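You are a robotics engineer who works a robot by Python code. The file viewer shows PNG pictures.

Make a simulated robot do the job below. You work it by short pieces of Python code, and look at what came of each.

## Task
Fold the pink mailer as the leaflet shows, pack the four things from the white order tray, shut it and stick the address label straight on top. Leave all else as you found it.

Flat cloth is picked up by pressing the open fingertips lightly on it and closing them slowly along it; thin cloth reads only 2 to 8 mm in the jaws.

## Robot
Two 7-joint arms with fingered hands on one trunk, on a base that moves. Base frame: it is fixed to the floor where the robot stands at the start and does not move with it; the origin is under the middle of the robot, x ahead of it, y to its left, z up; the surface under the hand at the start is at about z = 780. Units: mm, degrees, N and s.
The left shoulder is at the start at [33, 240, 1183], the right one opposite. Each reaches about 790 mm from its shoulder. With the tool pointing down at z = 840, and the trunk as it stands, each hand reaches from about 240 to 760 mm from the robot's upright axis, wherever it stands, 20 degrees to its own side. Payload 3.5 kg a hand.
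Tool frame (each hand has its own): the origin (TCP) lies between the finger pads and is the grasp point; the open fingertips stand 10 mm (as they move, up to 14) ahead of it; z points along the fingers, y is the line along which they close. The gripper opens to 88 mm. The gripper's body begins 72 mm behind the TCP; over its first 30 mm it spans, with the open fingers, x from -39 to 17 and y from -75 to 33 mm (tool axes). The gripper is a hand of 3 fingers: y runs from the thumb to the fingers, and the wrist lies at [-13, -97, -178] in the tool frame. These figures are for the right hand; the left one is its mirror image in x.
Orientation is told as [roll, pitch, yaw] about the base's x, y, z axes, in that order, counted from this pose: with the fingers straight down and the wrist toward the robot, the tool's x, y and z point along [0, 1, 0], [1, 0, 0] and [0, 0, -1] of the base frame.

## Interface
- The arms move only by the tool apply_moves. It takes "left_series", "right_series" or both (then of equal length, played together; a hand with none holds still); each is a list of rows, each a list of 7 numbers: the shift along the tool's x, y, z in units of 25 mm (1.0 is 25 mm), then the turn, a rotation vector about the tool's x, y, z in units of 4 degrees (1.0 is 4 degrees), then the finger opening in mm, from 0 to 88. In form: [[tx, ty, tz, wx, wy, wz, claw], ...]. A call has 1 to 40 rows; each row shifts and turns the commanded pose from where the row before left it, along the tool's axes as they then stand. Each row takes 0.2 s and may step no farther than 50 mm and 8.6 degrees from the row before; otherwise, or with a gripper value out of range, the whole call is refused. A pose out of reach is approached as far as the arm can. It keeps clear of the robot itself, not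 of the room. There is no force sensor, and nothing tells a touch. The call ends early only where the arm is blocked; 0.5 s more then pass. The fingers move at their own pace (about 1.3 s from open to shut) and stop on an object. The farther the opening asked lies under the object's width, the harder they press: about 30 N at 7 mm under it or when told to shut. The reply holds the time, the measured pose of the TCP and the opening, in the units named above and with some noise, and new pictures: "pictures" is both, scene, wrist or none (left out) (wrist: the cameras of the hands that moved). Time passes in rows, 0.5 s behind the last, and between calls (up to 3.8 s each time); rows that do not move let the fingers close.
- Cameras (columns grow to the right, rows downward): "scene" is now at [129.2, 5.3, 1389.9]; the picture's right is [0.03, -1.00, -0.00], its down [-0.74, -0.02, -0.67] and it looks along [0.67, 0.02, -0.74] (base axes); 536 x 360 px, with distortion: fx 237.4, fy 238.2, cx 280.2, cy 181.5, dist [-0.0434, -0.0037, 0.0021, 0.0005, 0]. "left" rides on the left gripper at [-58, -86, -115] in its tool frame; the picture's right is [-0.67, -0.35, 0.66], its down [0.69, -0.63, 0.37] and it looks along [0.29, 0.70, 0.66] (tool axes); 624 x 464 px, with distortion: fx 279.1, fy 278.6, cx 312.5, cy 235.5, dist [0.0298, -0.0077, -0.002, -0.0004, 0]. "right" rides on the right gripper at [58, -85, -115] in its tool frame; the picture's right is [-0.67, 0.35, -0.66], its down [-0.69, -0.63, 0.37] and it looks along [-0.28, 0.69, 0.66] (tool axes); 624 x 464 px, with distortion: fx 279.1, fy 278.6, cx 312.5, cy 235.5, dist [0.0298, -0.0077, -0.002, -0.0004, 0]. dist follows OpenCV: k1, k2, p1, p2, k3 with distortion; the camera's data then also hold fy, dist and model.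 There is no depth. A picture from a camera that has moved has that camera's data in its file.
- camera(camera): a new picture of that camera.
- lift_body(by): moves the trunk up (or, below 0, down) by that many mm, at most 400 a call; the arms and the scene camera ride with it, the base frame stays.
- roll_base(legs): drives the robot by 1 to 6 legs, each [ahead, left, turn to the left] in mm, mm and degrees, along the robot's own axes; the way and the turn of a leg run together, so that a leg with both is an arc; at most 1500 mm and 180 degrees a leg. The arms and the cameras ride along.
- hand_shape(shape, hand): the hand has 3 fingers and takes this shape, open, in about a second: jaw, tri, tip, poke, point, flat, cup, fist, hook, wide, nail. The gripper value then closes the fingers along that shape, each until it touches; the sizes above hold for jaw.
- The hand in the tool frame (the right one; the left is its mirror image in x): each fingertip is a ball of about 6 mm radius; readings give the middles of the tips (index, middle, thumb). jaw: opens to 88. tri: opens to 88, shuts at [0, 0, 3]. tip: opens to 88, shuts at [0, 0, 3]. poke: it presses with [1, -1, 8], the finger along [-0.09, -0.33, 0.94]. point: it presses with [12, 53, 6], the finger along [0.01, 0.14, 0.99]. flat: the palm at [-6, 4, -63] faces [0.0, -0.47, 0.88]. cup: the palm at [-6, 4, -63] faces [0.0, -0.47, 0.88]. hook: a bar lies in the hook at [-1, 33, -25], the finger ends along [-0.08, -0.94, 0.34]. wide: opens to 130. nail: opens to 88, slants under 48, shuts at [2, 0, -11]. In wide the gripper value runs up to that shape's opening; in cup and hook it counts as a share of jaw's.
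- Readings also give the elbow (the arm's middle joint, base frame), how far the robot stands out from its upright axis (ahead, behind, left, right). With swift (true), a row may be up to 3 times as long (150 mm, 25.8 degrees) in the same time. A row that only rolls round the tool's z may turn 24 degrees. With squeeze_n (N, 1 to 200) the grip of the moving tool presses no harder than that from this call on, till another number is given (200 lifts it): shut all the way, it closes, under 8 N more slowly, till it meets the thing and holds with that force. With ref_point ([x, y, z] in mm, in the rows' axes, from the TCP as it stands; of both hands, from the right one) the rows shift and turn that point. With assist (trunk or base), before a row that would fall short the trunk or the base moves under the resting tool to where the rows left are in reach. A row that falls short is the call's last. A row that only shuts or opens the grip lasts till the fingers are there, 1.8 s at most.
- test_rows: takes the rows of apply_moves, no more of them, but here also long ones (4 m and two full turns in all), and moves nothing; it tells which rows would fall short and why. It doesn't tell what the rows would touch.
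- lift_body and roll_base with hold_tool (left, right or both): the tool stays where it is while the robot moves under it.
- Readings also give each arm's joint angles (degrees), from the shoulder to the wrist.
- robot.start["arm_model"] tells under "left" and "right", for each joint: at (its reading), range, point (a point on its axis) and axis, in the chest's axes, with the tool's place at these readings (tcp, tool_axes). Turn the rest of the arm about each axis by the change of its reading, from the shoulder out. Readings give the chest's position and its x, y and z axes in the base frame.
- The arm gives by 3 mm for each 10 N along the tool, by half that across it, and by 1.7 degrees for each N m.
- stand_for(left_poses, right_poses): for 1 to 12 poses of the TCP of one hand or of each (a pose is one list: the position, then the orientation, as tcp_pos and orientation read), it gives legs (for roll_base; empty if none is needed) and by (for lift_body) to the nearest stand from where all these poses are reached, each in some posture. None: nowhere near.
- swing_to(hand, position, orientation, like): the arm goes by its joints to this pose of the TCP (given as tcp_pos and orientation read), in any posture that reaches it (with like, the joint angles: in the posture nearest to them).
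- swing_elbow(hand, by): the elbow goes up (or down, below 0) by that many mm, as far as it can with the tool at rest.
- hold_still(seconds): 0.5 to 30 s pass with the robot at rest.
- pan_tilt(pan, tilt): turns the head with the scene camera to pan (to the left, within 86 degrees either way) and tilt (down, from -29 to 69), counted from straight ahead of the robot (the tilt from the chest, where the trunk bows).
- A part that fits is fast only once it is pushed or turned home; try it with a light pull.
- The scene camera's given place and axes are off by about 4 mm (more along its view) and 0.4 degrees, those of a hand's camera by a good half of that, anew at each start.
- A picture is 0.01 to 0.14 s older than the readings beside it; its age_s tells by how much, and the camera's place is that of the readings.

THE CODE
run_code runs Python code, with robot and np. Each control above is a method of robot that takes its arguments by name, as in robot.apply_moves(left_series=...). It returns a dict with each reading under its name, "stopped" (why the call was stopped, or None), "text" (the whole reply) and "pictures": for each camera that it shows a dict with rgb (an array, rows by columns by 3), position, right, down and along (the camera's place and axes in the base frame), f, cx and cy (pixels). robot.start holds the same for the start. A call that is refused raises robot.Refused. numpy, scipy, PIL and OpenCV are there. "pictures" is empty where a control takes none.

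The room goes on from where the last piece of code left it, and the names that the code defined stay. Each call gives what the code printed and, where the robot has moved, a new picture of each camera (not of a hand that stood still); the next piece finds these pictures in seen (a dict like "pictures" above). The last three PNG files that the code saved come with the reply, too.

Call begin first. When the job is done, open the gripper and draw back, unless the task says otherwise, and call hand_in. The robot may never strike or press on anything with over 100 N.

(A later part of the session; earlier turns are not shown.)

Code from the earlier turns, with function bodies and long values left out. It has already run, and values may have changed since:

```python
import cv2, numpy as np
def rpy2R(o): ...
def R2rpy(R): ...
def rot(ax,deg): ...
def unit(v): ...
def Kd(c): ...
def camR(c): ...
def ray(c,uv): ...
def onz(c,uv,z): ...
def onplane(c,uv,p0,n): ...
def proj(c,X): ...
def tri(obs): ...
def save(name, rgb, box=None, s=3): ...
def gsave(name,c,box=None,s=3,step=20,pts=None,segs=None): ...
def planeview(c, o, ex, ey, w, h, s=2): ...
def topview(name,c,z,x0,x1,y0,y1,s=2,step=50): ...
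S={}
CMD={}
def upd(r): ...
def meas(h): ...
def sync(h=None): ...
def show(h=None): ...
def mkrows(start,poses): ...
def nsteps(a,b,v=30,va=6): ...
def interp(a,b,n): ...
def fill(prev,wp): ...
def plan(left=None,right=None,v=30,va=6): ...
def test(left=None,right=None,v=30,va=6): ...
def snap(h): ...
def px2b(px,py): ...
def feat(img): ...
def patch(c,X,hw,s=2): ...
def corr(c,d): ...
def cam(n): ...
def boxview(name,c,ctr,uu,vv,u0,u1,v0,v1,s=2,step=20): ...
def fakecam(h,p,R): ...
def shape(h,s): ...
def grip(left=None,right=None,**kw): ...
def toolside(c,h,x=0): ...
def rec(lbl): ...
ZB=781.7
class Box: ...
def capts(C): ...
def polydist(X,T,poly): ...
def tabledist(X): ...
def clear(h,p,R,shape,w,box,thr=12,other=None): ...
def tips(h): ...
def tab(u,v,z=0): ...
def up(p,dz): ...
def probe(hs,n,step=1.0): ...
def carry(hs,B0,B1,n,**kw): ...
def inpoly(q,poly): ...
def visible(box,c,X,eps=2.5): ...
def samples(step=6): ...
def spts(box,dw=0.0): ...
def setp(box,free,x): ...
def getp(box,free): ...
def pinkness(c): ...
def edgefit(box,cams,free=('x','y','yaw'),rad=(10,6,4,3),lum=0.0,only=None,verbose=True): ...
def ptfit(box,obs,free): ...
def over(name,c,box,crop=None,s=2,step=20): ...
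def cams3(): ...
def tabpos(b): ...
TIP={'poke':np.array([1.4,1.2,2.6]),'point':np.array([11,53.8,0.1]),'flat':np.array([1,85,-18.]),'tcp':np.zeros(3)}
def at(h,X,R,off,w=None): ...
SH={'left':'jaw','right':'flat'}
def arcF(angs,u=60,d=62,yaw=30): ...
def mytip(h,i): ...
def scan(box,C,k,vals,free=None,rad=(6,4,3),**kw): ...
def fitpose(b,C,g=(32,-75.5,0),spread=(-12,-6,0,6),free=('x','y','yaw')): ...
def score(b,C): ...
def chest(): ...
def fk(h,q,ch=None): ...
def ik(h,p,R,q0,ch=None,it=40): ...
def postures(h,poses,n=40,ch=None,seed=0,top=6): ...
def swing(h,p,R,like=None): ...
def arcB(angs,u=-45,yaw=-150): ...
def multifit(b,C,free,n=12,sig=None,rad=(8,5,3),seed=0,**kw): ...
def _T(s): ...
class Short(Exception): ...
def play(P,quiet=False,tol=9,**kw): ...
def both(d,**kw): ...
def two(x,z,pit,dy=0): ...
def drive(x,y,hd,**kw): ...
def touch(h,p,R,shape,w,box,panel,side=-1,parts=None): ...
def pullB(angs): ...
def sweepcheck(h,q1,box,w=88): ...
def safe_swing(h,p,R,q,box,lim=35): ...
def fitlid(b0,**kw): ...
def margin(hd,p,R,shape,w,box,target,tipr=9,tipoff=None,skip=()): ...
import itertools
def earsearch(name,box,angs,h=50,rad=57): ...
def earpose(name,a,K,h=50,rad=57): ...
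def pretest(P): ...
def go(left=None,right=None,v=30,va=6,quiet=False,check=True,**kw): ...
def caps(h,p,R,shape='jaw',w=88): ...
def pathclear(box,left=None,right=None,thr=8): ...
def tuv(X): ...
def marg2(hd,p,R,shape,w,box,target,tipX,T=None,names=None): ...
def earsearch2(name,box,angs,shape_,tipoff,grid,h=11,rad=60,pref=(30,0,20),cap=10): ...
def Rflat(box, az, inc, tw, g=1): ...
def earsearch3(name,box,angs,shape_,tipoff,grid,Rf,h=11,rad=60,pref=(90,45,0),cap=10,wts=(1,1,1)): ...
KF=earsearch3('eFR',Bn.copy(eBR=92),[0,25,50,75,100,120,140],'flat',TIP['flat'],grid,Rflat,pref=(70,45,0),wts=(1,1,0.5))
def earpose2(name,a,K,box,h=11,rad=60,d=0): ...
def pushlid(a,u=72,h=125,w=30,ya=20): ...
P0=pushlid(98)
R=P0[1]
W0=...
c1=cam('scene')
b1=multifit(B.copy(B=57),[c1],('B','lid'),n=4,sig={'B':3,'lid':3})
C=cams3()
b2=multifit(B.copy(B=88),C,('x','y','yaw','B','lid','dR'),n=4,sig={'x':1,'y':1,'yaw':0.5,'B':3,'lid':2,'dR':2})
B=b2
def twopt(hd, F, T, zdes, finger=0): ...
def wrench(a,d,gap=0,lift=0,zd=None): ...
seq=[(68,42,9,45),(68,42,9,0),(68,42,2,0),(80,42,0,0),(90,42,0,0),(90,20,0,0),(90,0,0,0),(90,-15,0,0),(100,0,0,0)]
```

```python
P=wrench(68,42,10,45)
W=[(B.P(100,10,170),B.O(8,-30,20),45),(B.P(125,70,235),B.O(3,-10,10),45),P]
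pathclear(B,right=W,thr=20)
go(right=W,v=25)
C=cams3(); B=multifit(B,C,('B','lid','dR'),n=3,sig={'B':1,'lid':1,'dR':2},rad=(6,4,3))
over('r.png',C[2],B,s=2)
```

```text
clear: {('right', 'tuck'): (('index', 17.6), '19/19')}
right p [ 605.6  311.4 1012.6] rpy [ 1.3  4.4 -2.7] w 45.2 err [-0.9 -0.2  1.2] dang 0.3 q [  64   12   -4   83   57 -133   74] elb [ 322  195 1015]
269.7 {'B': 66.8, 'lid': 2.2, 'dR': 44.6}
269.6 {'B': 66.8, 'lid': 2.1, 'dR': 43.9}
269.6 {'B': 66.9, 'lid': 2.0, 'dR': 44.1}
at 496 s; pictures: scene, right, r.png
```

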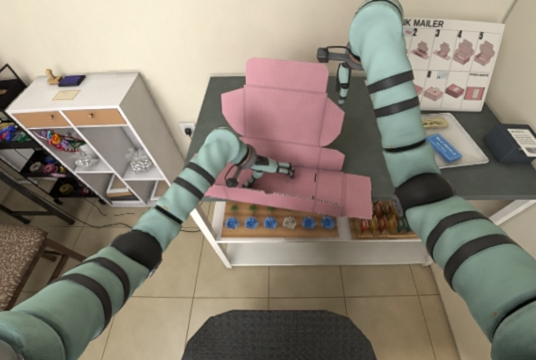

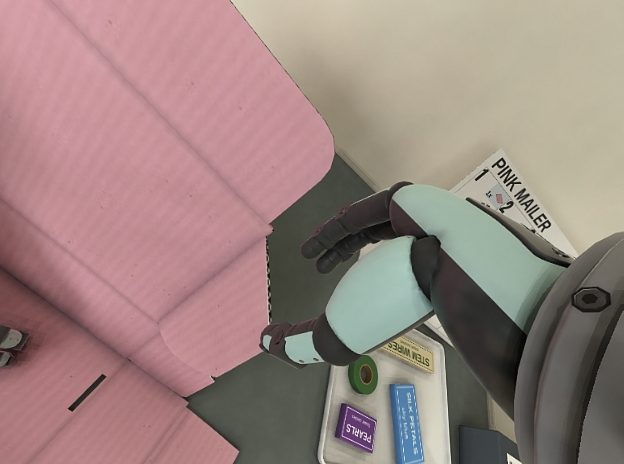

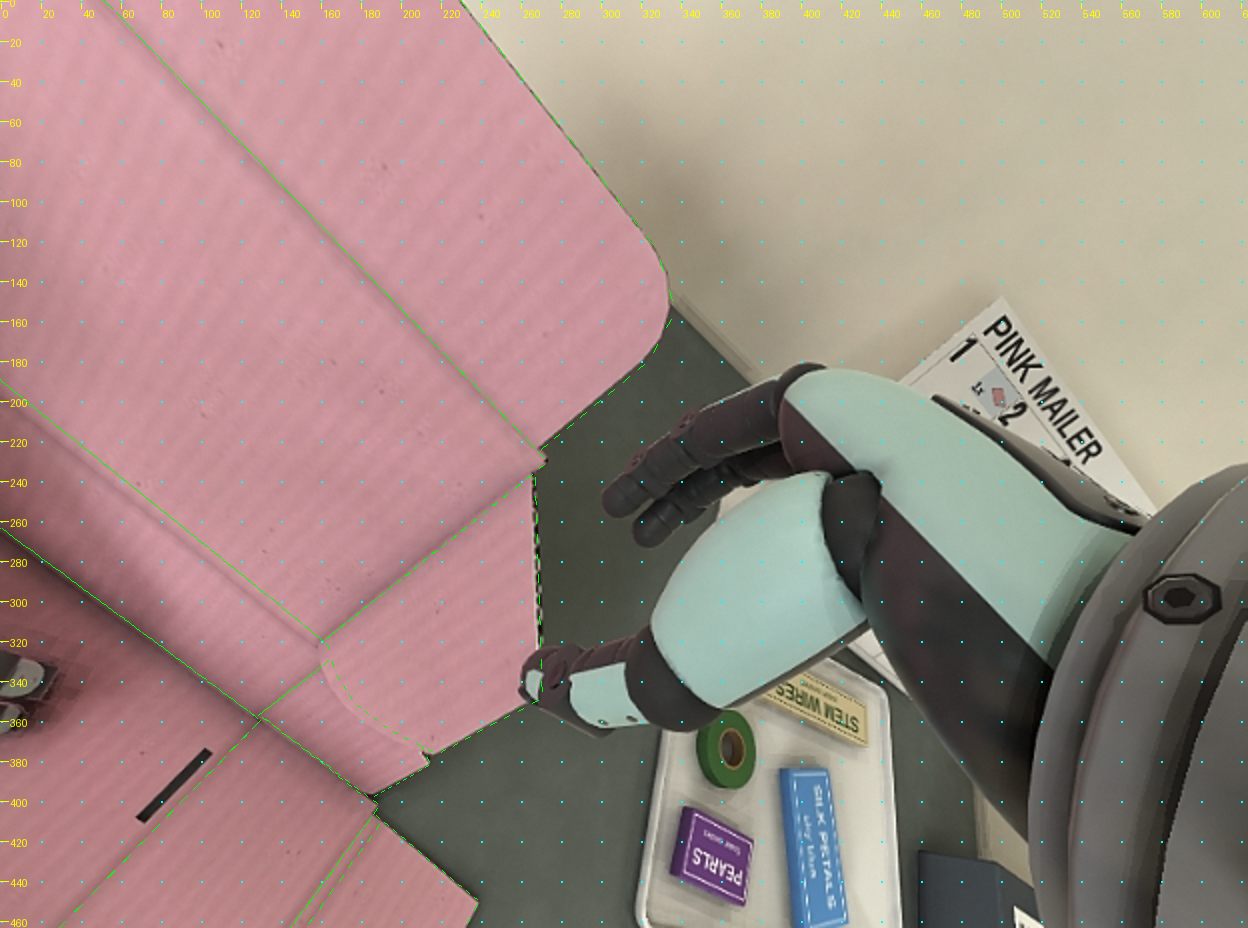

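```python
a0=B.a['B']
go(right=[wrench(a0,44,10,0)],v=15)
go(right=[wrench(a0,44,1,0)],v=8,va=4)
go(right=[wrench(a,44) for a in (72,78,84,88)],v=10,va=4)
c=cam('right'); b1=multifit(B.copy(B=87),[c,cam('scene')],('B','lid','dR'),n=3,sig={'B':1,'lid':1,'dR':2},rad=(8,5,3)); over('a.png',c,b1,s=1.5)
go(right=[wrench(88,d) for d in (33,22,11,0,-8,-16)],v=10,va=4)
c=cam('right'); b1=multifit(B.copy(B=87,dR=-14),[c,cam('scene')],('B','lid','dR'),n=3,sig={'B':1,'lid':1,'dR':2},rad=(8,5,3)); over('b.png',c,b1,s=1.5)
go(right=[wrench(88,d) for d in (-8,0,8,14)],v=10,va=4)
c=cam('right'); b1=multifit(B.copy(B=87,dR=0),[c,cam('scene')],('B','lid','dR'),n=4,sig={'B':1,'lid':1,'dR':6},rad=(8,5,3)); over('c.png',c,b1,s=1.5)
```

```text
right p [601.7 312.2 967.2] rpy [ 0.8  3.9 -4.6] w 45.2 err [-1.2 -1.2  0.8] dang 0.1 q [  59   13   -8   84   52 -126   73] elb [305 188 993]
right p [602.1 311.7 967.3] rpy [ 3.9 -0.6 11. ] w 36.0 err [-1.4 -1.8  1. ] dang 0.1 q [  55   18   -9   88   58 -113   56] elb [300 151 983]
right p [534.1 322.2 972.6] rpy [  2.4 -20.4  14.3] w 37.0 err [0.1 1.1 1. ] dang 0.3 q [ 37  20 -14 118  43 -99  54] elb [229 117 915]
215.3 {'B': 89.5, 'lid': 0.8, 'dR': 46.3}
215.3 {'B': 89.4, 'lid': 0.9, 'dR': 46.2}
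215.2 {'B': 89.4, 'lid': 0.9, 'dR': 46.4}
right p [566.7 310.2 972.6] rpy [  2.4 -20.5  74.2] w 35.3 err [-0.5 -0.8  0.9] dang 0.4 q [ 52  33 -10  78 113 -94 -17] elb [291  76 999]
306.6 {'B': 89.6, 'lid': 0.5, 'dR': -11.4}
302.1 {'B': 89.6, 'lid': 0.8, 'dR': -12.0}
302.1 {'B': 89.6, 'lid': 0.9, 'dR': -12.0}
right p [548.7 310.7 972.6] rpy [  2.1 -20.7  44.4] w 37.3 err [-0.6 -0.9  1. ] dang 0.2 q [ 40  33 -10 105  77 -81  17] elb [245  59 958]
266.7 {'B': 89.7, 'lid': 1.4, 'dR': 1.1}
266.7 {'B': 89.7, 'lid': 1.4, 'dR': 1.0}
266.7 {'B': 89.7, 'lid': 1.5, 'dR': 1.1}
at 507 s; pictures: scene, right, a.png, b.png, c.png
```

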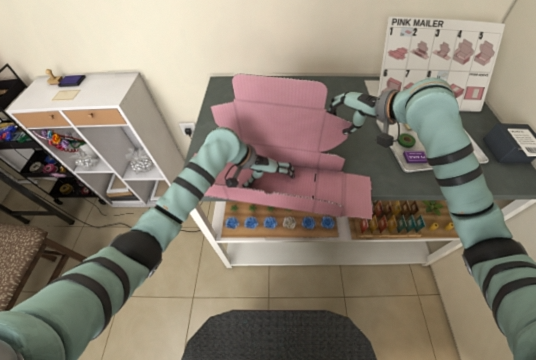

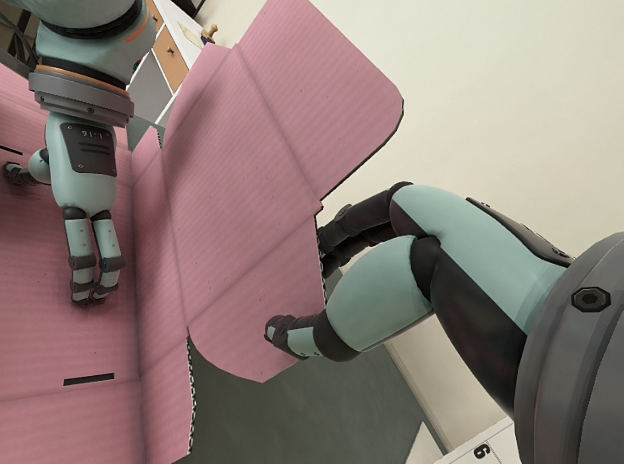

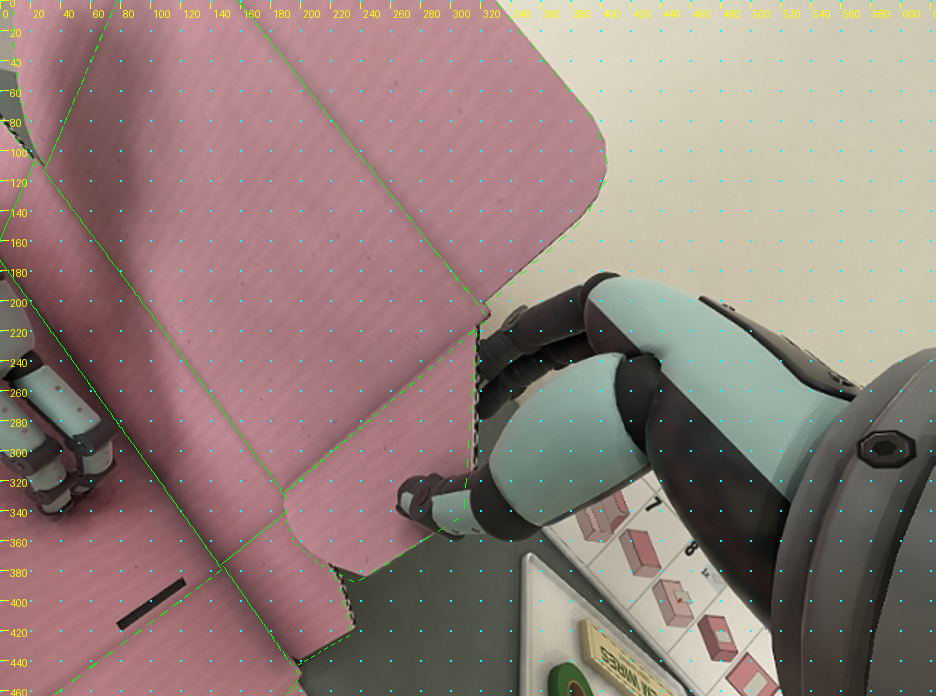

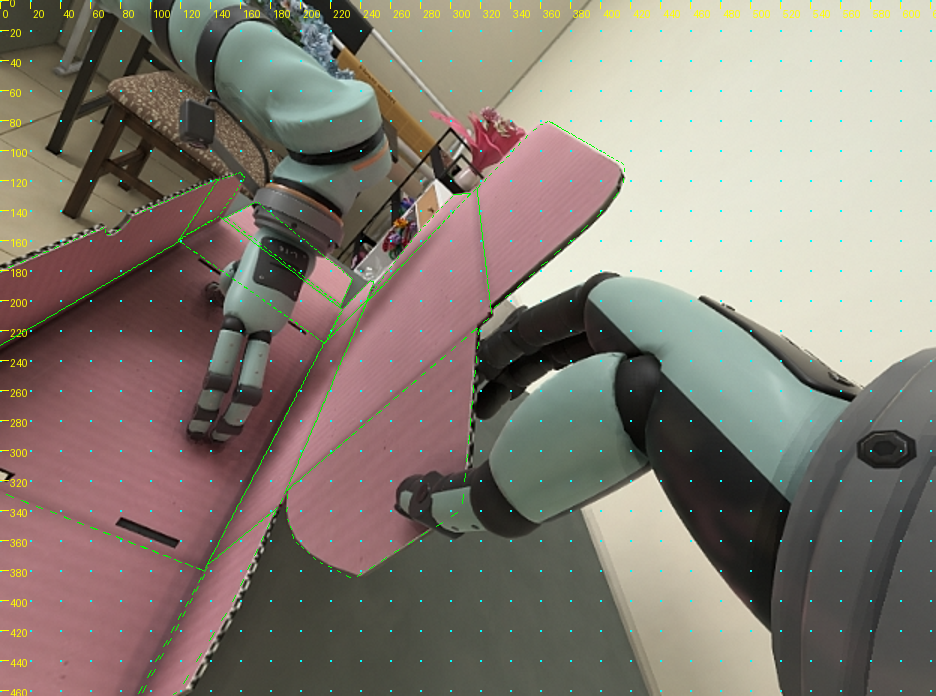

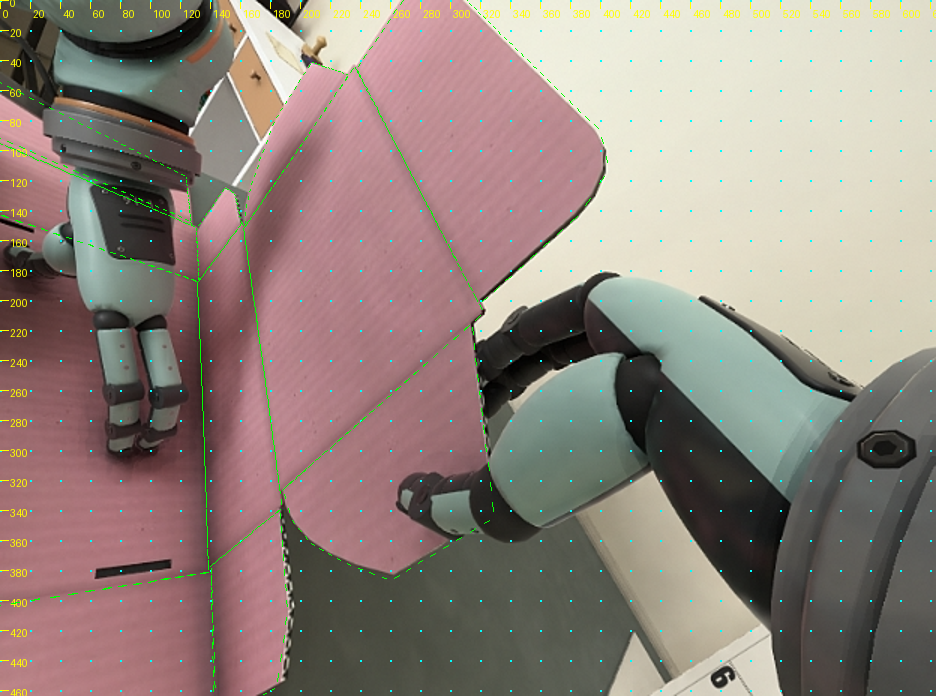

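```python
go(right=[wrench(88,d) for d in (5,-5,-15,-24,-15,-5,5,14)],v=12,va=5,quiet=True)
print(clear('left',*meas('left'),'wide',130,B.copy(B=102,lid=3),thr=20))
go(right=[wrench(a,14) for a in (92,96,99)],v=8,va=4)
c=cam('right'); b1=multifit(B.copy(B=100,dR=-5),[c,cam('scene')],('B','lid','dR'),n=3,sig={'B':1,'lid':1,'dR':3},rad=(8,5,3))
go(right=[wrench(a,8,6) for a in (95,90,85)],v=8,va=4)
c=cam('right'); b1=multifit(B.copy(B=86,dR=-5),[c,cam('scene')],('B','lid','dR'),n=3,sig={'B':2,'lid':1,'dR':3},rad=(8,5,3)); over('c.png',c,b1,s=1.5)
```

```text
{'base': ('thumb', -5.1), 'F': ('cam', 16.0), 'lid': ('wrist', 8.7), 'tuck': ('wrist', 18.8), 'dL': ('wrist', 9.0), 'table': ('thumb', -3.1)}
right p [512.9 315.5 968.1] rpy [ -1.9 -26.4  48.3] w 37.3 err [-0.6 -0.   1. ] dang 0.2 q [ 32  34 -10 115  73 -73  13] elb [206  44 936]
303.6 {'B': 100.4, 'lid': 2.1, 'dR': -0.1}
303.5 {'B': 100.4, 'lid': 2.1, 'dR': -0.1}
303.5 {'B': 100.4, 'lid': 2.0, 'dR': -0.2}
right p [558.5 308.7 972.5] rpy [  2.4 -16.7  37.6] w 41.1 err [-3.8 -0.6  1. ] dang 0.3 q [ 43  34 -13 104  72 -85  28] elb [256  61 969]
260.6 {'B': 84.3, 'lid': 2.7, 'dR': 0.7}
260.6 {'B': 84.3, 'lid': 2.7, 'dR': 0.8}
260.5 {'B': 84.3, 'lid': 2.6, 'dR': 0.7}
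at 516 s; pictures: scene, right, c.png
```

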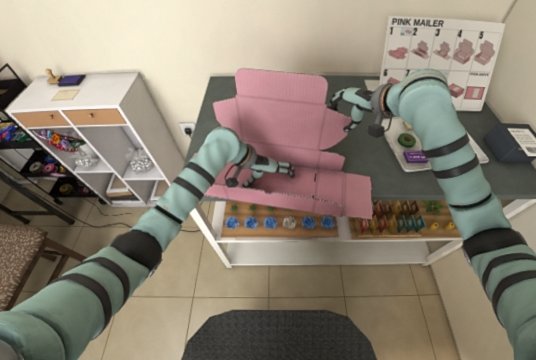

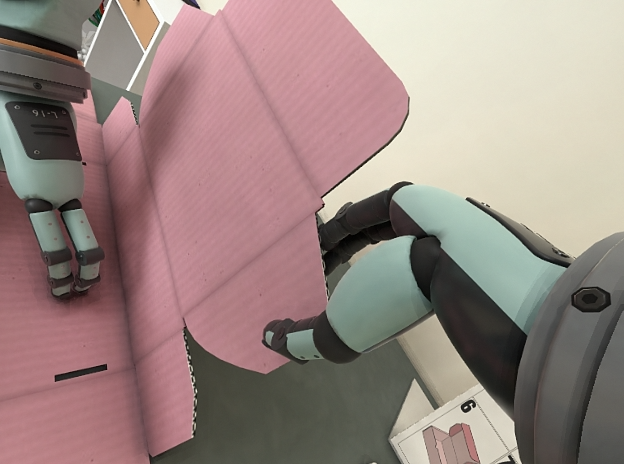

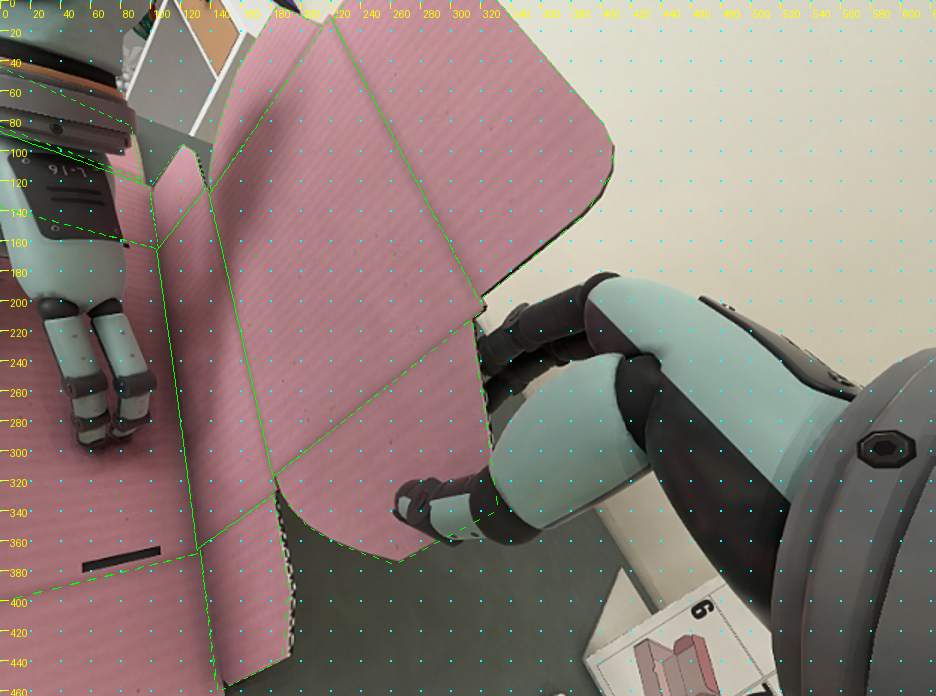

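```python
B.a['dR']=0.5
for aa in (78,71):
    go(right=[wrench(aa,4,7)],v=8,va=4,quiet=True)
    c=cam('right'); b1=multifit(B.copy(B=aa,lid=1),[c,cam('scene')],('B','lid','dR'),n=3,sig={'B':2,'lid':1,'dR':3},rad=(8,5,3))
    if b1.a['B']>aa+1.5: break
over('c.png',c,b1,s=1.5)
```

```text
248.7 {'B': 82.9, 'lid': 2.2, 'dR': -1.4}
248.6 {'B': 83.0, 'lid': 2.2, 'dR': -1.3}
248.5 {'B': 83.0, 'lid': 2.2, 'dR': -1.2}
at 517 s; pictures: scene, right, c.png
```

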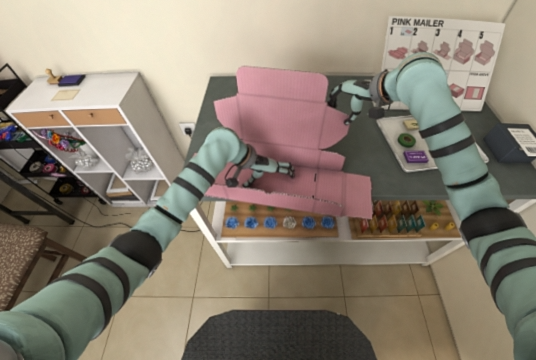

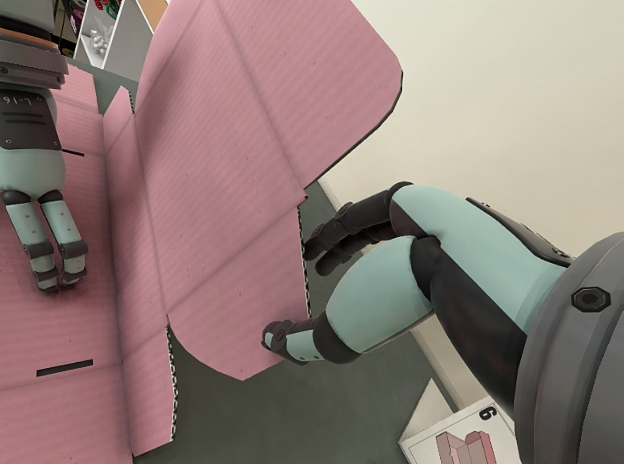

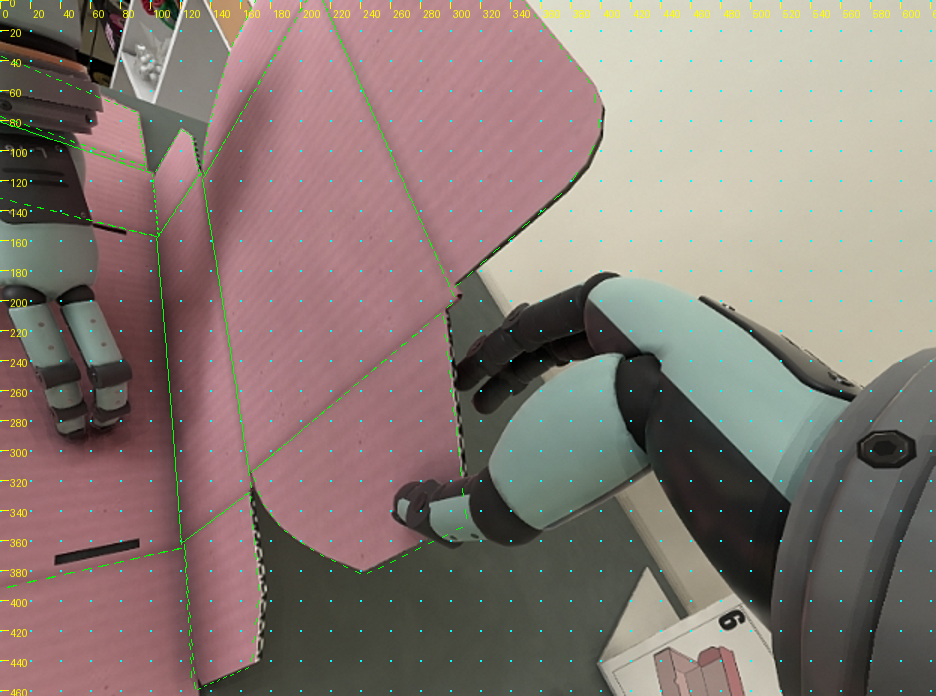

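```python
B.a.update(B=84,lid=2.2,dR=0)
go(right=[wrench(85,2,7)],v=8,va=4,quiet=True)
go(right=[wrench(85,2,7,45)],v=15,va=4,quiet=True)
go(right=[(B.P(270,70,200),B.O(0,-10,70),45)],v=25)
shape('right','flat'); SH['right']='flat'; sync('right'); CMD['right'][2]=0
C=cams3(); B=multifit(B,C,('x','y','yaw','B','lid','dR','F'),n=3,sig={'x':1,'y':1,'yaw':0.5,'B':1,'lid':1,'dR':2,'F':1},rad=(6,4,3))
over('r.png',C[2],B,s=1.5); print(S['right_fingertips'],S['right_width'])
```

```text
right p [533.3 186.1 982.2] rpy [  0.1 -10.4  63.6] w 44.4 err [-0.8 -0.   0.5] dang 0.4 q [ 42  49  -4  92 114 -99  -5] elb [ 243   -5 1012]
437.2 {'x': 494.5, 'y': 461.9, 'yaw': -6.1, 'B': 83.5, 'lid': 2.3, 'dR': 0.4, 'F': 90.0}
436.7 {'x': 494.4, 'y': 461.8, 'yaw': -6.1, 'B': 83.5, 'lid': 2.2, 'dR': 0.4, 'F': 90.0}
435.5 {'x': 494.4, 'y': 461.7, 'yaw': -6.1, 'B': 83.5, 'lid': 2.2, 'dR': 0.6, 'F': 90.0}
[[9.0, 77.6, -15.5], [-9.0, 86.9, -15.1], [38.1, 45.6, -38.5]] 80.4
at 522 s; pictures: scene, right, r.png
```

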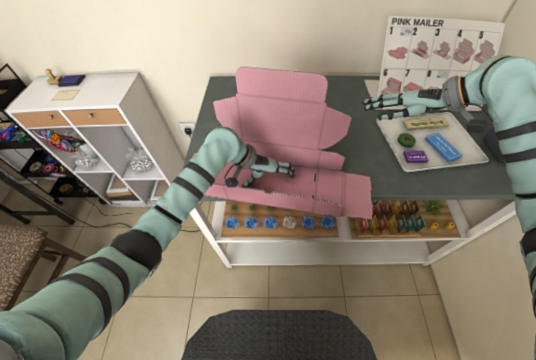

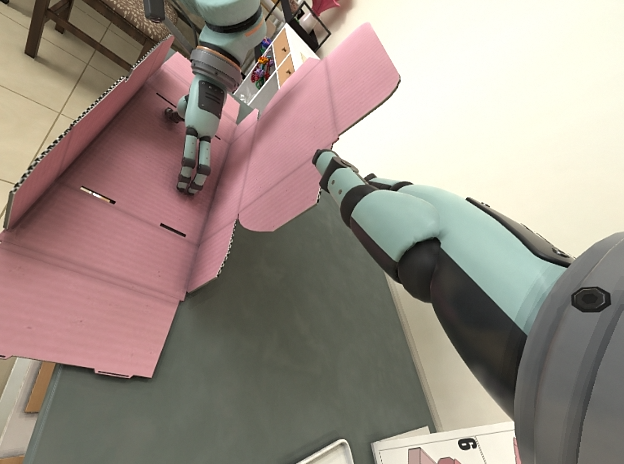

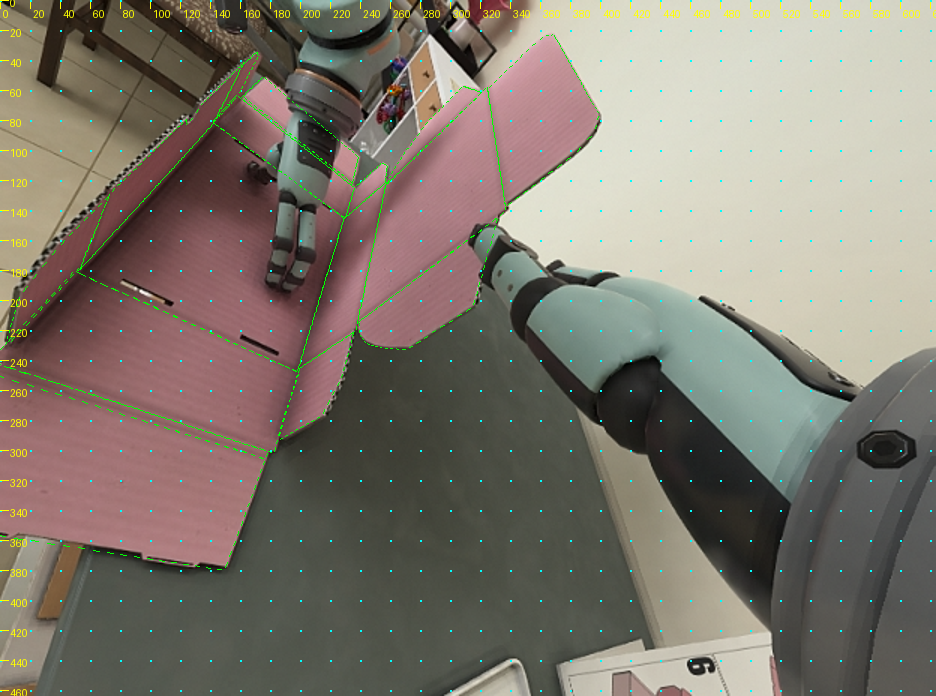

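```python
grip(right=0); print(S['right_fingertips'],S['right_width'])
grid=list(itertools.product((60,75,90,105,115,125),(30,40,50),(-45,-30,-15,0)))
KB=earsearch3('eBR',B,[0,25,50,75,100,120,140],'flat',TIP['flat'],grid,Rflat,h=11,rad=62,pref=(70,45,-20),wts=(1,1,0.5))
def EP(a,name='eBR',d=0,h=11,rad=62): return earpose2(name,a,KB if name[1]=='B' else KF,B,h,rad,d)
P=EP(0,d=14)
W=[(up(P[0],70)+B.M@np.array([25,10,0]),P[1],0),(up(P[0],20),P[1],0),P]
pathclear(B,right=W,thr=20)
for a in (0,15,30,60,90,120,135):
    Q=EP(a); print(a,np.round(Q[0]),np.round(R2rpy(Q[1])),clear('right',Q[0],Q[1],'flat',0,B.copy(eBR=a),thr=12,other=('left',*meas('left'),'wide',130)))
r=test(right=W+[EP(a) for a in (0,30,60,90,120,135)])
```

```text
[[10.1, 81.6, -22.0], [-9.1, 89.0, -17.0], [35.2, 46.7, -40.8]] 0.0
eBR 0 (125, 40, -15) (6.6, ('eBR', 'index'))
eBR 25 (125, 40, -15) (9.9, ('eBR', 'mid'))
eBR 50 (105, 40, -15) (10.0, ('eBR', 'mid'))
eBR 75 (90, 40, -15) (10.1, ('eBR', 'mid'))
eBR 100 (75, 40, -15) (10.2, ('eBR', 'mid'))
eBR 120 (75, 40, -15) (10.7, ('eBR', 'mid'))
eBR 140 (75, 40, -15) (11.3, ('eBR', 'mid'))
clear: {('right', 'dR'): (('mid', 7.1), '6/25'), ('right', 'eBR'): (('index', 7.1), '23/25'), ('right', 'SR'): (('index', 9.8), '25/25'), ('right', 'table'): (('mid', 2.9), '25/25'), ('right', 'TR'): (('index', 12.9), '25/25'), ('right', 'IR'): (('index', 13.4), '25/25')}
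0 [609. 199. 797.] [-10.  15. 128.] {'eBR': ('mid', -1.3), 'SR': ('mid', 3.9), 'TR': ('index', 6.7), 'IR': ('index', 7.3), 'table': ('mid', 4.5)}
15 [593. 201. 799.] [-10.  15. 128.] {'eBR': ('mid', -1.2), 'SR': ('mid', 4.4), 'TR': ('index', 8.4), 'IR': ('index', 9.0), 'table': ('mid', 6.4)}
30 [573. 204. 801.] [-10.  15. 124.] {'eBR': ('mid', -1.2), 'SR': ('mid', 6.2), 'TR': ('index', 10.5), 'table': ('mid', 8.2)}
60 [517. 215. 804.] [-10.  15. 102.] {'eBR': ('mid', -1.1), 'SR': ('mid', 9.1), 'table': ('mid', 11.1)}
90 [480. 247. 805.] [-10.  15.  84.] {'base': ('mid', 10.7), 'eBR': ('mid', -0.9), 'SR': ('mid', 10.4)}
120 [479. 280. 805.] [-10.  15.  78.] {'base': ('mid', 9.9), 'eBR': ('mid', -0.4), 'table': ('mid', 11.9), 'hand': ('mid', 'index', 34.8)}
135 [489. 293. 804.] [-10.  15.  78.] {'base': ('mid', 8.9), 'eBR': ('mid', 0.0), 'table': ('mid', 10.9), 'hand': ('mid', 'index', 19.7)}
right hand would fall short: row 12, 15 (row 12: the arm is stretched; short by 12.0 mm and 5.0 degrees; another posture of the arm reaches the last pose; with assist the robot looks for a place from which the rows are in reach)
right fingertips at the last pose, as now bent (base frame): [[493.0, 376.0, 800.0], [513.0, 379.0, 798.0], [460.0, 353.0, 823.0]]
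at 523 s; pictures: scene, right
```

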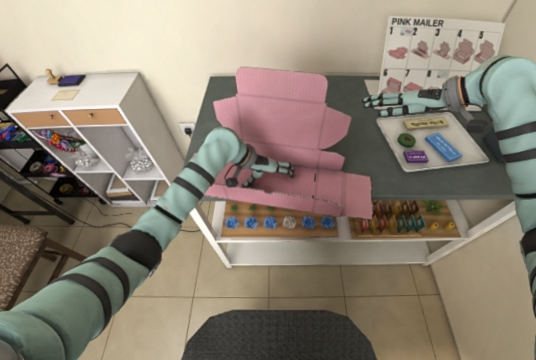

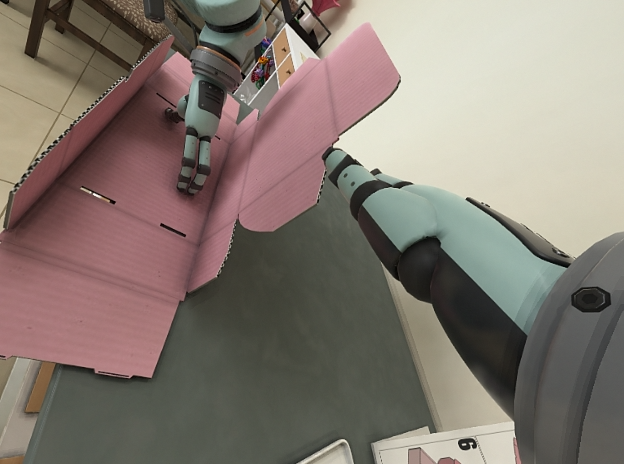

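```python
TIP['flatmid']=np.array([0.5,85.3,-19.5]); TIP['flatI']=np.array([10.1,81.6,-22.0]); TIP['flat']=np.array([-9.1,89,-17.])
def EP2(name,a,o,d=0,h=12,rad=58,box=None):
    box=box or B; g=1 if name[2]=='R' else -1; hd='right' if g>0 else 'left'; k=1 if name[1]=='B' else -1
    R=Rflat(box,*o,g); b=box.copy(**{name:a}); n=b.T()[name][:3,2]
    # the tip that leads toward the panel takes the wanted place
    offs=[TIP['flatI'],TIP['flat']]; s=np.array([1,1,1]) if g>0 else np.array([-1,1,1])
    lead=[(R@(x*s))@n for x in offs]; t=1/(1+np.exp(-(lead[0]-lead[1])/3.0)); off=offs[0]*t+offs[1]*(1-t)
    X=b.pt(name,g*(118+rad),k*(75.5+h),-7.2); p=at(hd,X,R,off)[0]
    low=min((p+R@(x*s))[2] for x in offs)
    if low<ZB+10.5: p=up(p,ZB+10.5-low)
    p=touch(hd,p,R,'flat',0,b,name,parts=('index','mid'))
    return (p-n*d,R,0)
oB=lambda a:(np.interp(a,[0,40,100],[98,98,78]),42,-12)
EB=lambda a,**k:EP2('eBR',a,oB(a),**k)
P=EB(0,d=12)
W=[(up(P[0],90)+B.M@np.array([45,0,0]),P[1],0),(up(P[0],20),P[1],0),P]
pathclear(B,right=W,thr=20)
for a in (0,15,30,45,60,90,120,135):
    Q=EB(a); print(a,np.round(Q[0]),[np.round(B.inv(Q[0]+Q[1]@TIP[k])) for k in ('flatI','flat')],clear('right',Q[0],Q[1],'flat',0,B.copy(eBR=a),thr=12,other=('left',*meas('left'),'wide',130)))
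r=test(right=W+[EB(a) for a in (0,30,60,90,120,135)])
```

```text
clear: {('right', 'dR'): (('mid', 16.1), '3/20'), ('right', 'eBR'): (('index', 8.9), '16/20'), ('right', 'table'): (('mid', 3.0), '20/20'), ('right', 'SR'): (('index', 16.1), '20/20')}
0 [586. 197. 794.] [array([176.,  84.,  14.]), array([164., 101.,  10.])] {'eBR': ('index', 0.1), 'SR': ('index', 8.6), 'table': ('mid', 4.4)}
15 [570. 199. 794.] [array([176.,  68.,  14.]), array([164.,  85.,  11.])] {'eBR': ('index', 0.1), 'SR': ('mid', 4.9), 'table': ('mid', 4.4)}
30 [555. 204. 794.] [array([172.,  53.,  15.]), array([160.,  70.,  11.])] {'eBR': ('index', 0.1), 'SR': ('mid', 2.9), 'table': ('mid', 4.9)}
45 [538. 211. 796.] [array([166.,  38.,  17.]), array([155.,  56.,  13.])] {'eBR': ('index', 0.1), 'SR': ('mid', 4.8), 'table': ('mid', 6.8)}
60 [517. 220. 798.] [array([157.,  23.,  19.]), array([148.,  41.,  15.])] {'eBR': ('mid', 0.1), 'SR': ('mid', 6.9), 'table': ('mid', 8.9)}
90 [484. 246. 801.] [array([132.,   2.,  22.]), array([126.,  21.,  18.])] {'base': ('mid', 10.5), 'eBR': ('mid', 0.1), 'SR': ('mid', 10.0), 'table': ('mid', 12.0)}
120 [484. 277. 801.] [array([100.,   3.,  22.]), array([95., 23., 18.])] {'base': ('mid', 9.9), 'eBR': ('mid', 0.1), 'table': ('mid', 11.9), 'hand': ('mid', 'index', 36.6)}
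135 [493. 289. 800.] [array([87., 11., 21.]), array([82., 31., 17.])] {'base': ('mid', 9.0), 'eBR': ('mid', 0.1), 'table': ('mid', 11.0), 'hand': ('mid', 'index', 22.8)}
every row is in reach
right fingertips at the last pose, as now bent (base frame): [[496.0, 372.0, 801.0], [516.0, 375.0, 798.0], [463.0, 348.0, 824.0]]
at 523 s; pictures: scene
```

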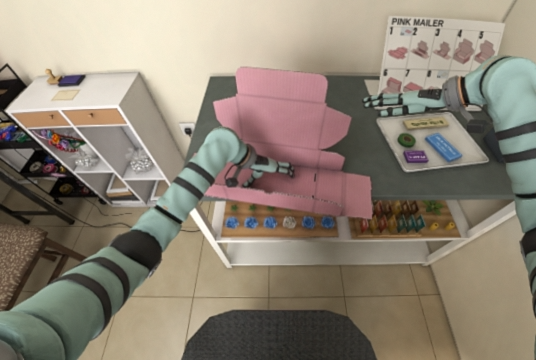

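```python
go(right=W[:2],v=22); go(right=W[2:],v=6); print(tips('right'))
go(right=[EB(a) for a in (0,8,16,25,35)],v=5,va=3)
C=cams3(); b1=multifit(B.copy(eBR=32,B=85),C,('x','y','yaw','B','eBR'),n=4,sig={'x':1,'y':1,'yaw':0.5,'B':2,'eBR':4},rad=(8,5,3))
over('r.png',C[2],b1,s=1.5); over('l.png',C[1],b1,s=1.5)
```

```text
right p [596.2 194.3 813.7] rpy [-8.3 12.9 99.2] w 0.0 err [-1.2 -1.4  1.3] dang 0.4 q [  57   31  -17   50   96 -104  -58] elb [ 308  100 1011]
right p [596.8 194.6 791.6] rpy [-8.2 12.8 99.2] w 0.0 err [-0.6 -1.1 -0.8] dang 0.3 q [  57   29  -18   46   93 -101  -63] elb [ 306  103 1006]
[[570.4 275.5 793.4]
 [588.8 285.3 789.6]
 [549.5 241.1 814.2]]
right p [550.2 205.4 794.3] rpy [-8.2 12.9 99. ] w 80.5 err [-0.1 -1.3 -0.6] dang 0.4 q [  46   33  -18   68   96 -105  -49] elb [271  72 974]
341.1 {'x': 493.4, 'y': 461.1, 'yaw': -6.1, 'B': 82.8, 'eBR': 31.2}
339.7 {'x': 493.3, 'y': 460.6, 'yaw': -6.1, 'B': 82.9, 'eBR': 32.2}
339.5 {'x': 493.3, 'y': 460.9, 'yaw': -6.1, 'B': 82.9, 'eBR': 32.0}
at 531 s; pictures: scene, right, r.png, l.png
```

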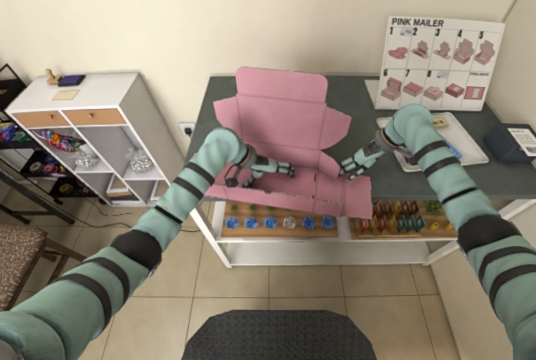

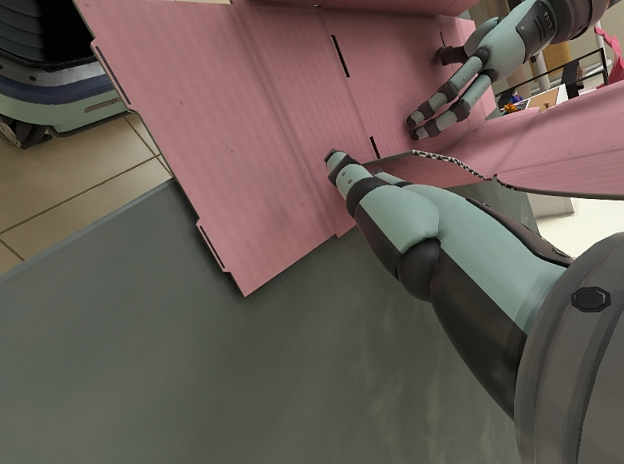

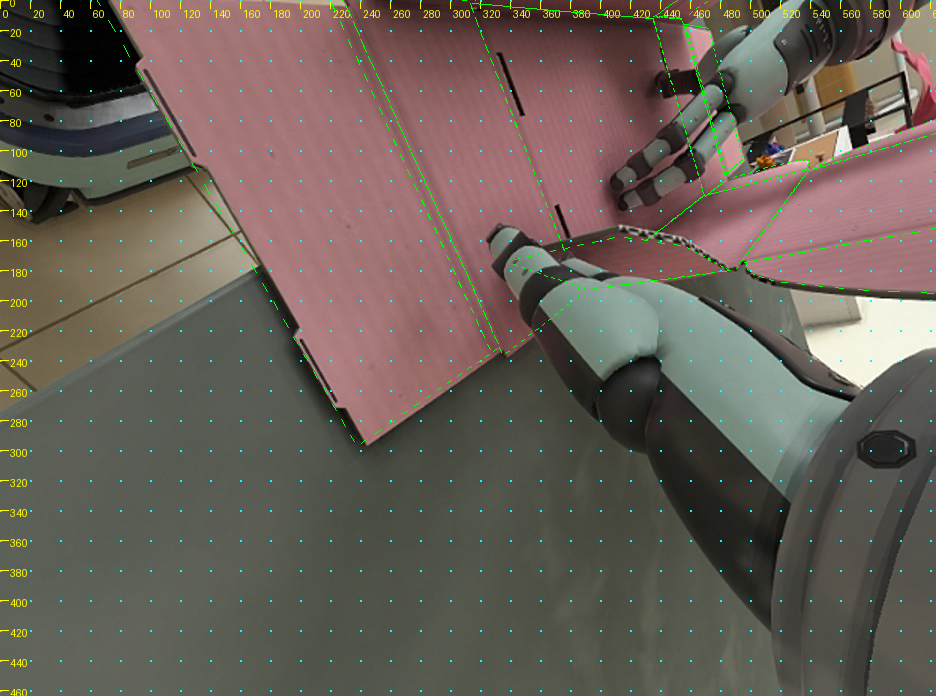

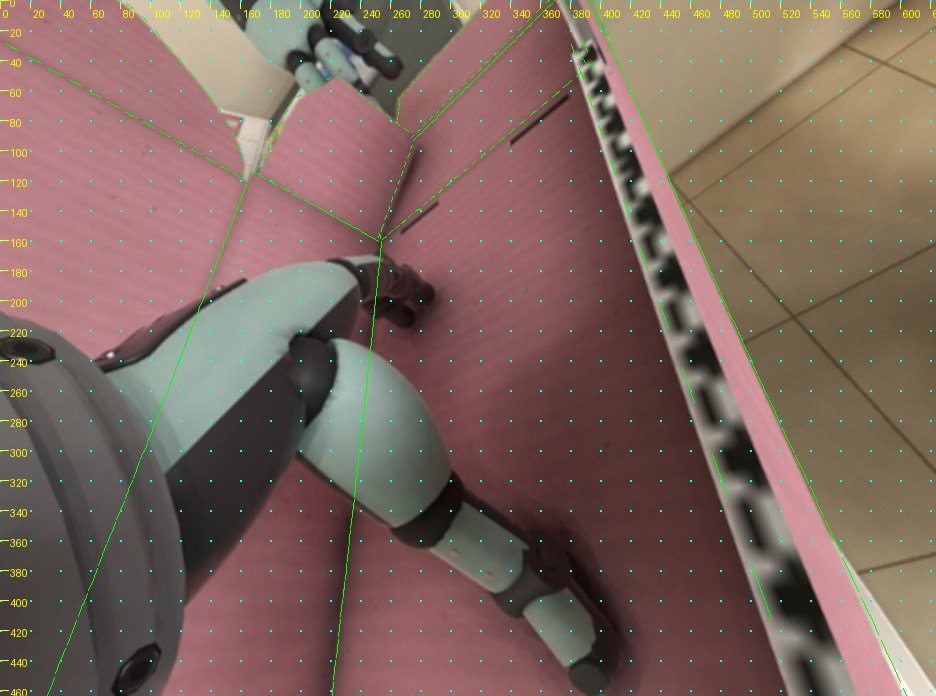

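```python
go(right=[EB(a) for a in (45,55,65,75,85,95,105,115,122,128)],v=7,va=3)
C=cams3(); b1=multifit(B.copy(eBR=126),C,('B','eBR'),n=4,sig={'B':2,'eBR':4},rad=(8,5,3))
over('l.png',C[1],b1,s=1.5)
go(right=[EB(a) for a in (115,100,85,70,60)],v=10,va=4)
C=cams3(); b1=multifit(B.copy(eBR=85),C,('x','y','yaw','B','eBR'),n=6,sig={'x':1,'y':1,'yaw':0.5,'B':2,'eBR':10},rad=(8,5,3))
over('r.png',C[2],b1,s=1.5); over('l2.png',C[1],b1,s=1.5)
```

```text
right p [487.7 283.  801.8] rpy [-8.3 12.9 79.3] w 0.1 err [-0.7 -0.7  0.9] dang 0.5 q [  38   30  -24   93   82 -101  -13] elb [233  71 940]
344.4 {'B': 79.7, 'eBR': 128.4}
344.4 {'B': 79.7, 'eBR': 128.4}
344.4 {'B': 79.7, 'eBR': 128.4}
right p [517.5 218.4 798.4] rpy [-8.1 12.6 92.6] w 0.1 err [ 0.3 -1.3  0.1] dang 0.2 q [  40   34  -19   81   94 -104  -36] elb [242  56 957]
374.0 {'x': 493.7, 'y': 463.0, 'yaw': -6.1, 'B': 79.2, 'eBR': 81.7}
373.9 {'x': 493.7, 'y': 463.0, 'yaw': -6.1, 'B': 79.2, 'eBR': 81.8}
373.9 {'x': 493.7, 'y': 463.0, 'yaw': -6.1, 'B': 79.2, 'eBR': 81.8}
at 538 s; pictures: scene, right, l.png, r.png, l2.png
```

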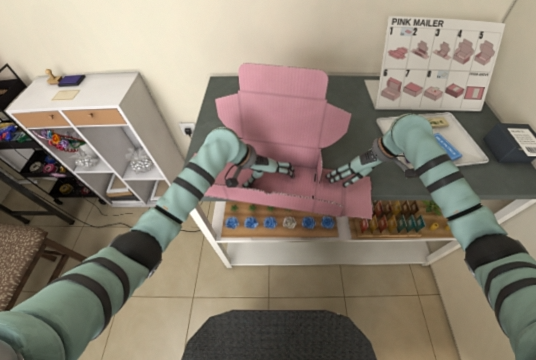

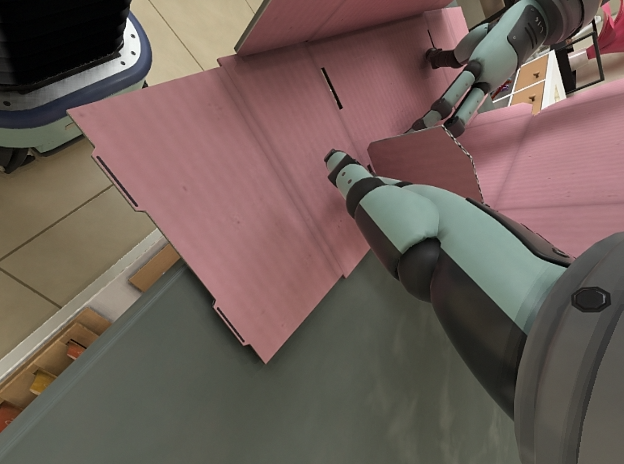

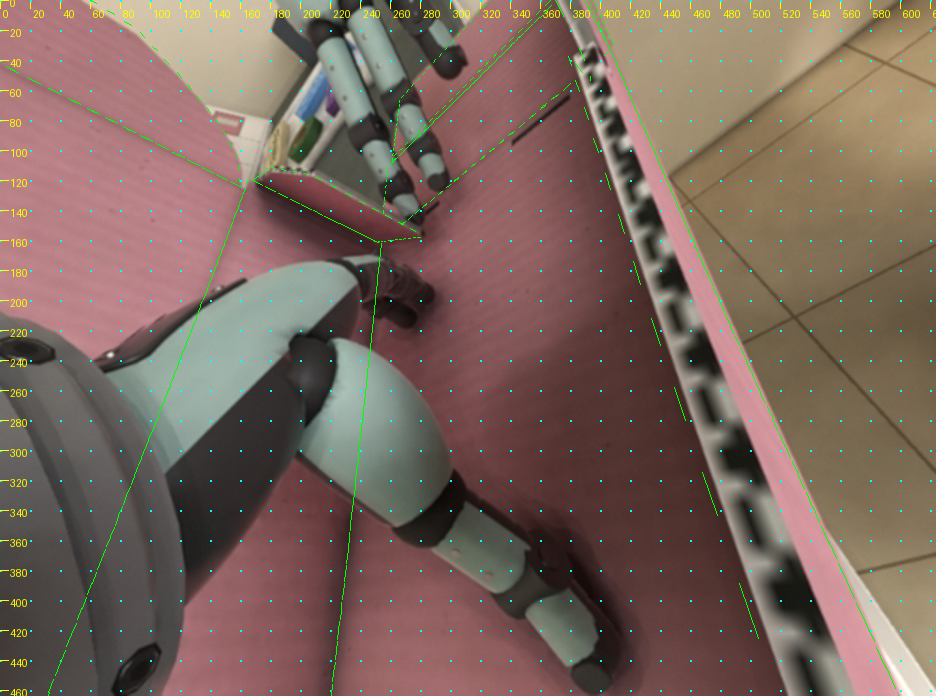

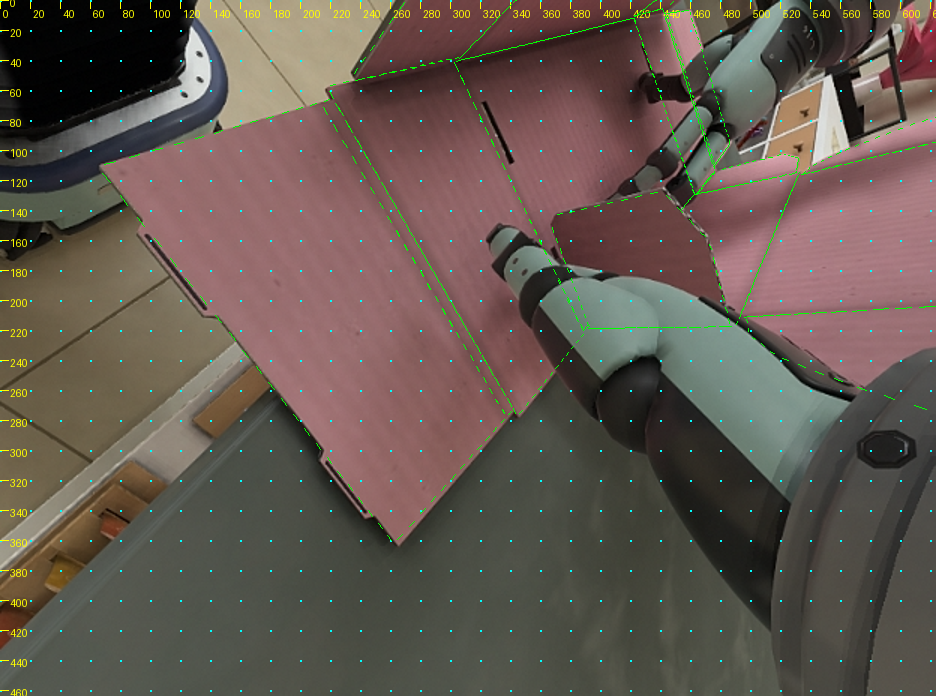

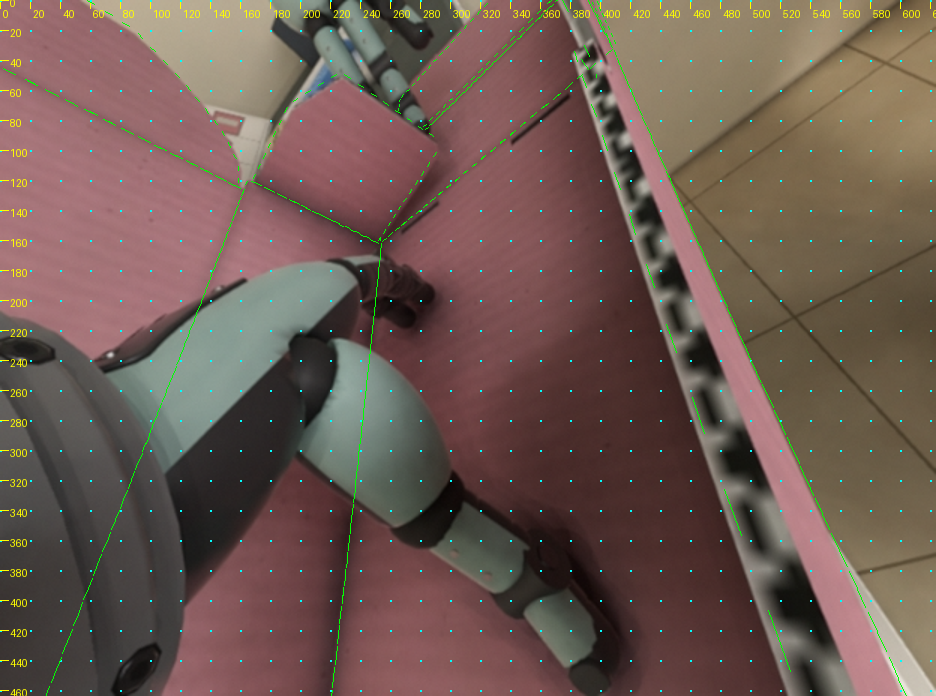

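```python
B=b1.copy(); Bp=B.copy(B=81)
def EBd(a,Bang): return EP2('eBR',a,oB(a),box=B.copy(B=Bang),h=15)
go(right=[EBd(a,b_) for a,b_ in ((75,79),(85,79),(95,80),(105,82),(115,84),(125,86),(133,87))],v=8,va=4)
C=cams3(); b1=multifit(B.copy(eBR=131,B=84),C,('B','eBR'),n=4,sig={'B':2,'eBR':4},rad=(8,5,3))
go(right=[EBd(a,87) for a in (120,105,90,75,62)],v=10,va=4)
C=cams3(); b1=multifit(B.copy(eBR=87,B=84),C,('x','y','yaw','B','eBR'),n=6,sig={'x':1,'y':1,'yaw':0.5,'B':2,'eBR':8},rad=(8,5,3))
over('r.png',C[2],b1,s=1.5)
```

```text
right p [491.7 286.9 800.1] rpy [-8.1 12.9 79.5] w 0.1 err [ 1.5 -2.  -0.6] dang 0.6 q [  38   30  -24   92   82 -101  -13] elb [238  79 936]
368.2 {'B': 78.5, 'eBR': 132.1}
368.2 {'B': 78.5, 'eBR': 132.1}
368.2 {'B': 78.5, 'eBR': 132.1}
right p [513.9 220.6 800.1] rpy [-7.9 12.4 92. ] w 0.1 err [ 1.  -1.3  1.4] dang 0.4 q [  40   35  -20   83   94 -103  -35] elb [242  52 958]
371.6 {'x': 494.2, 'y': 463.4, 'yaw': -6.0, 'B': 78.0, 'eBR': 87.4}
371.5 {'x': 494.2, 'y': 463.4, 'yaw': -6.0, 'B': 78.1, 'eBR': 87.3}
371.5 {'x': 494.2, 'y': 463.4, 'yaw': -6.0, 'B': 78.1, 'eBR': 87.4}
at 544 s; pictures: scene, right, r.png
```

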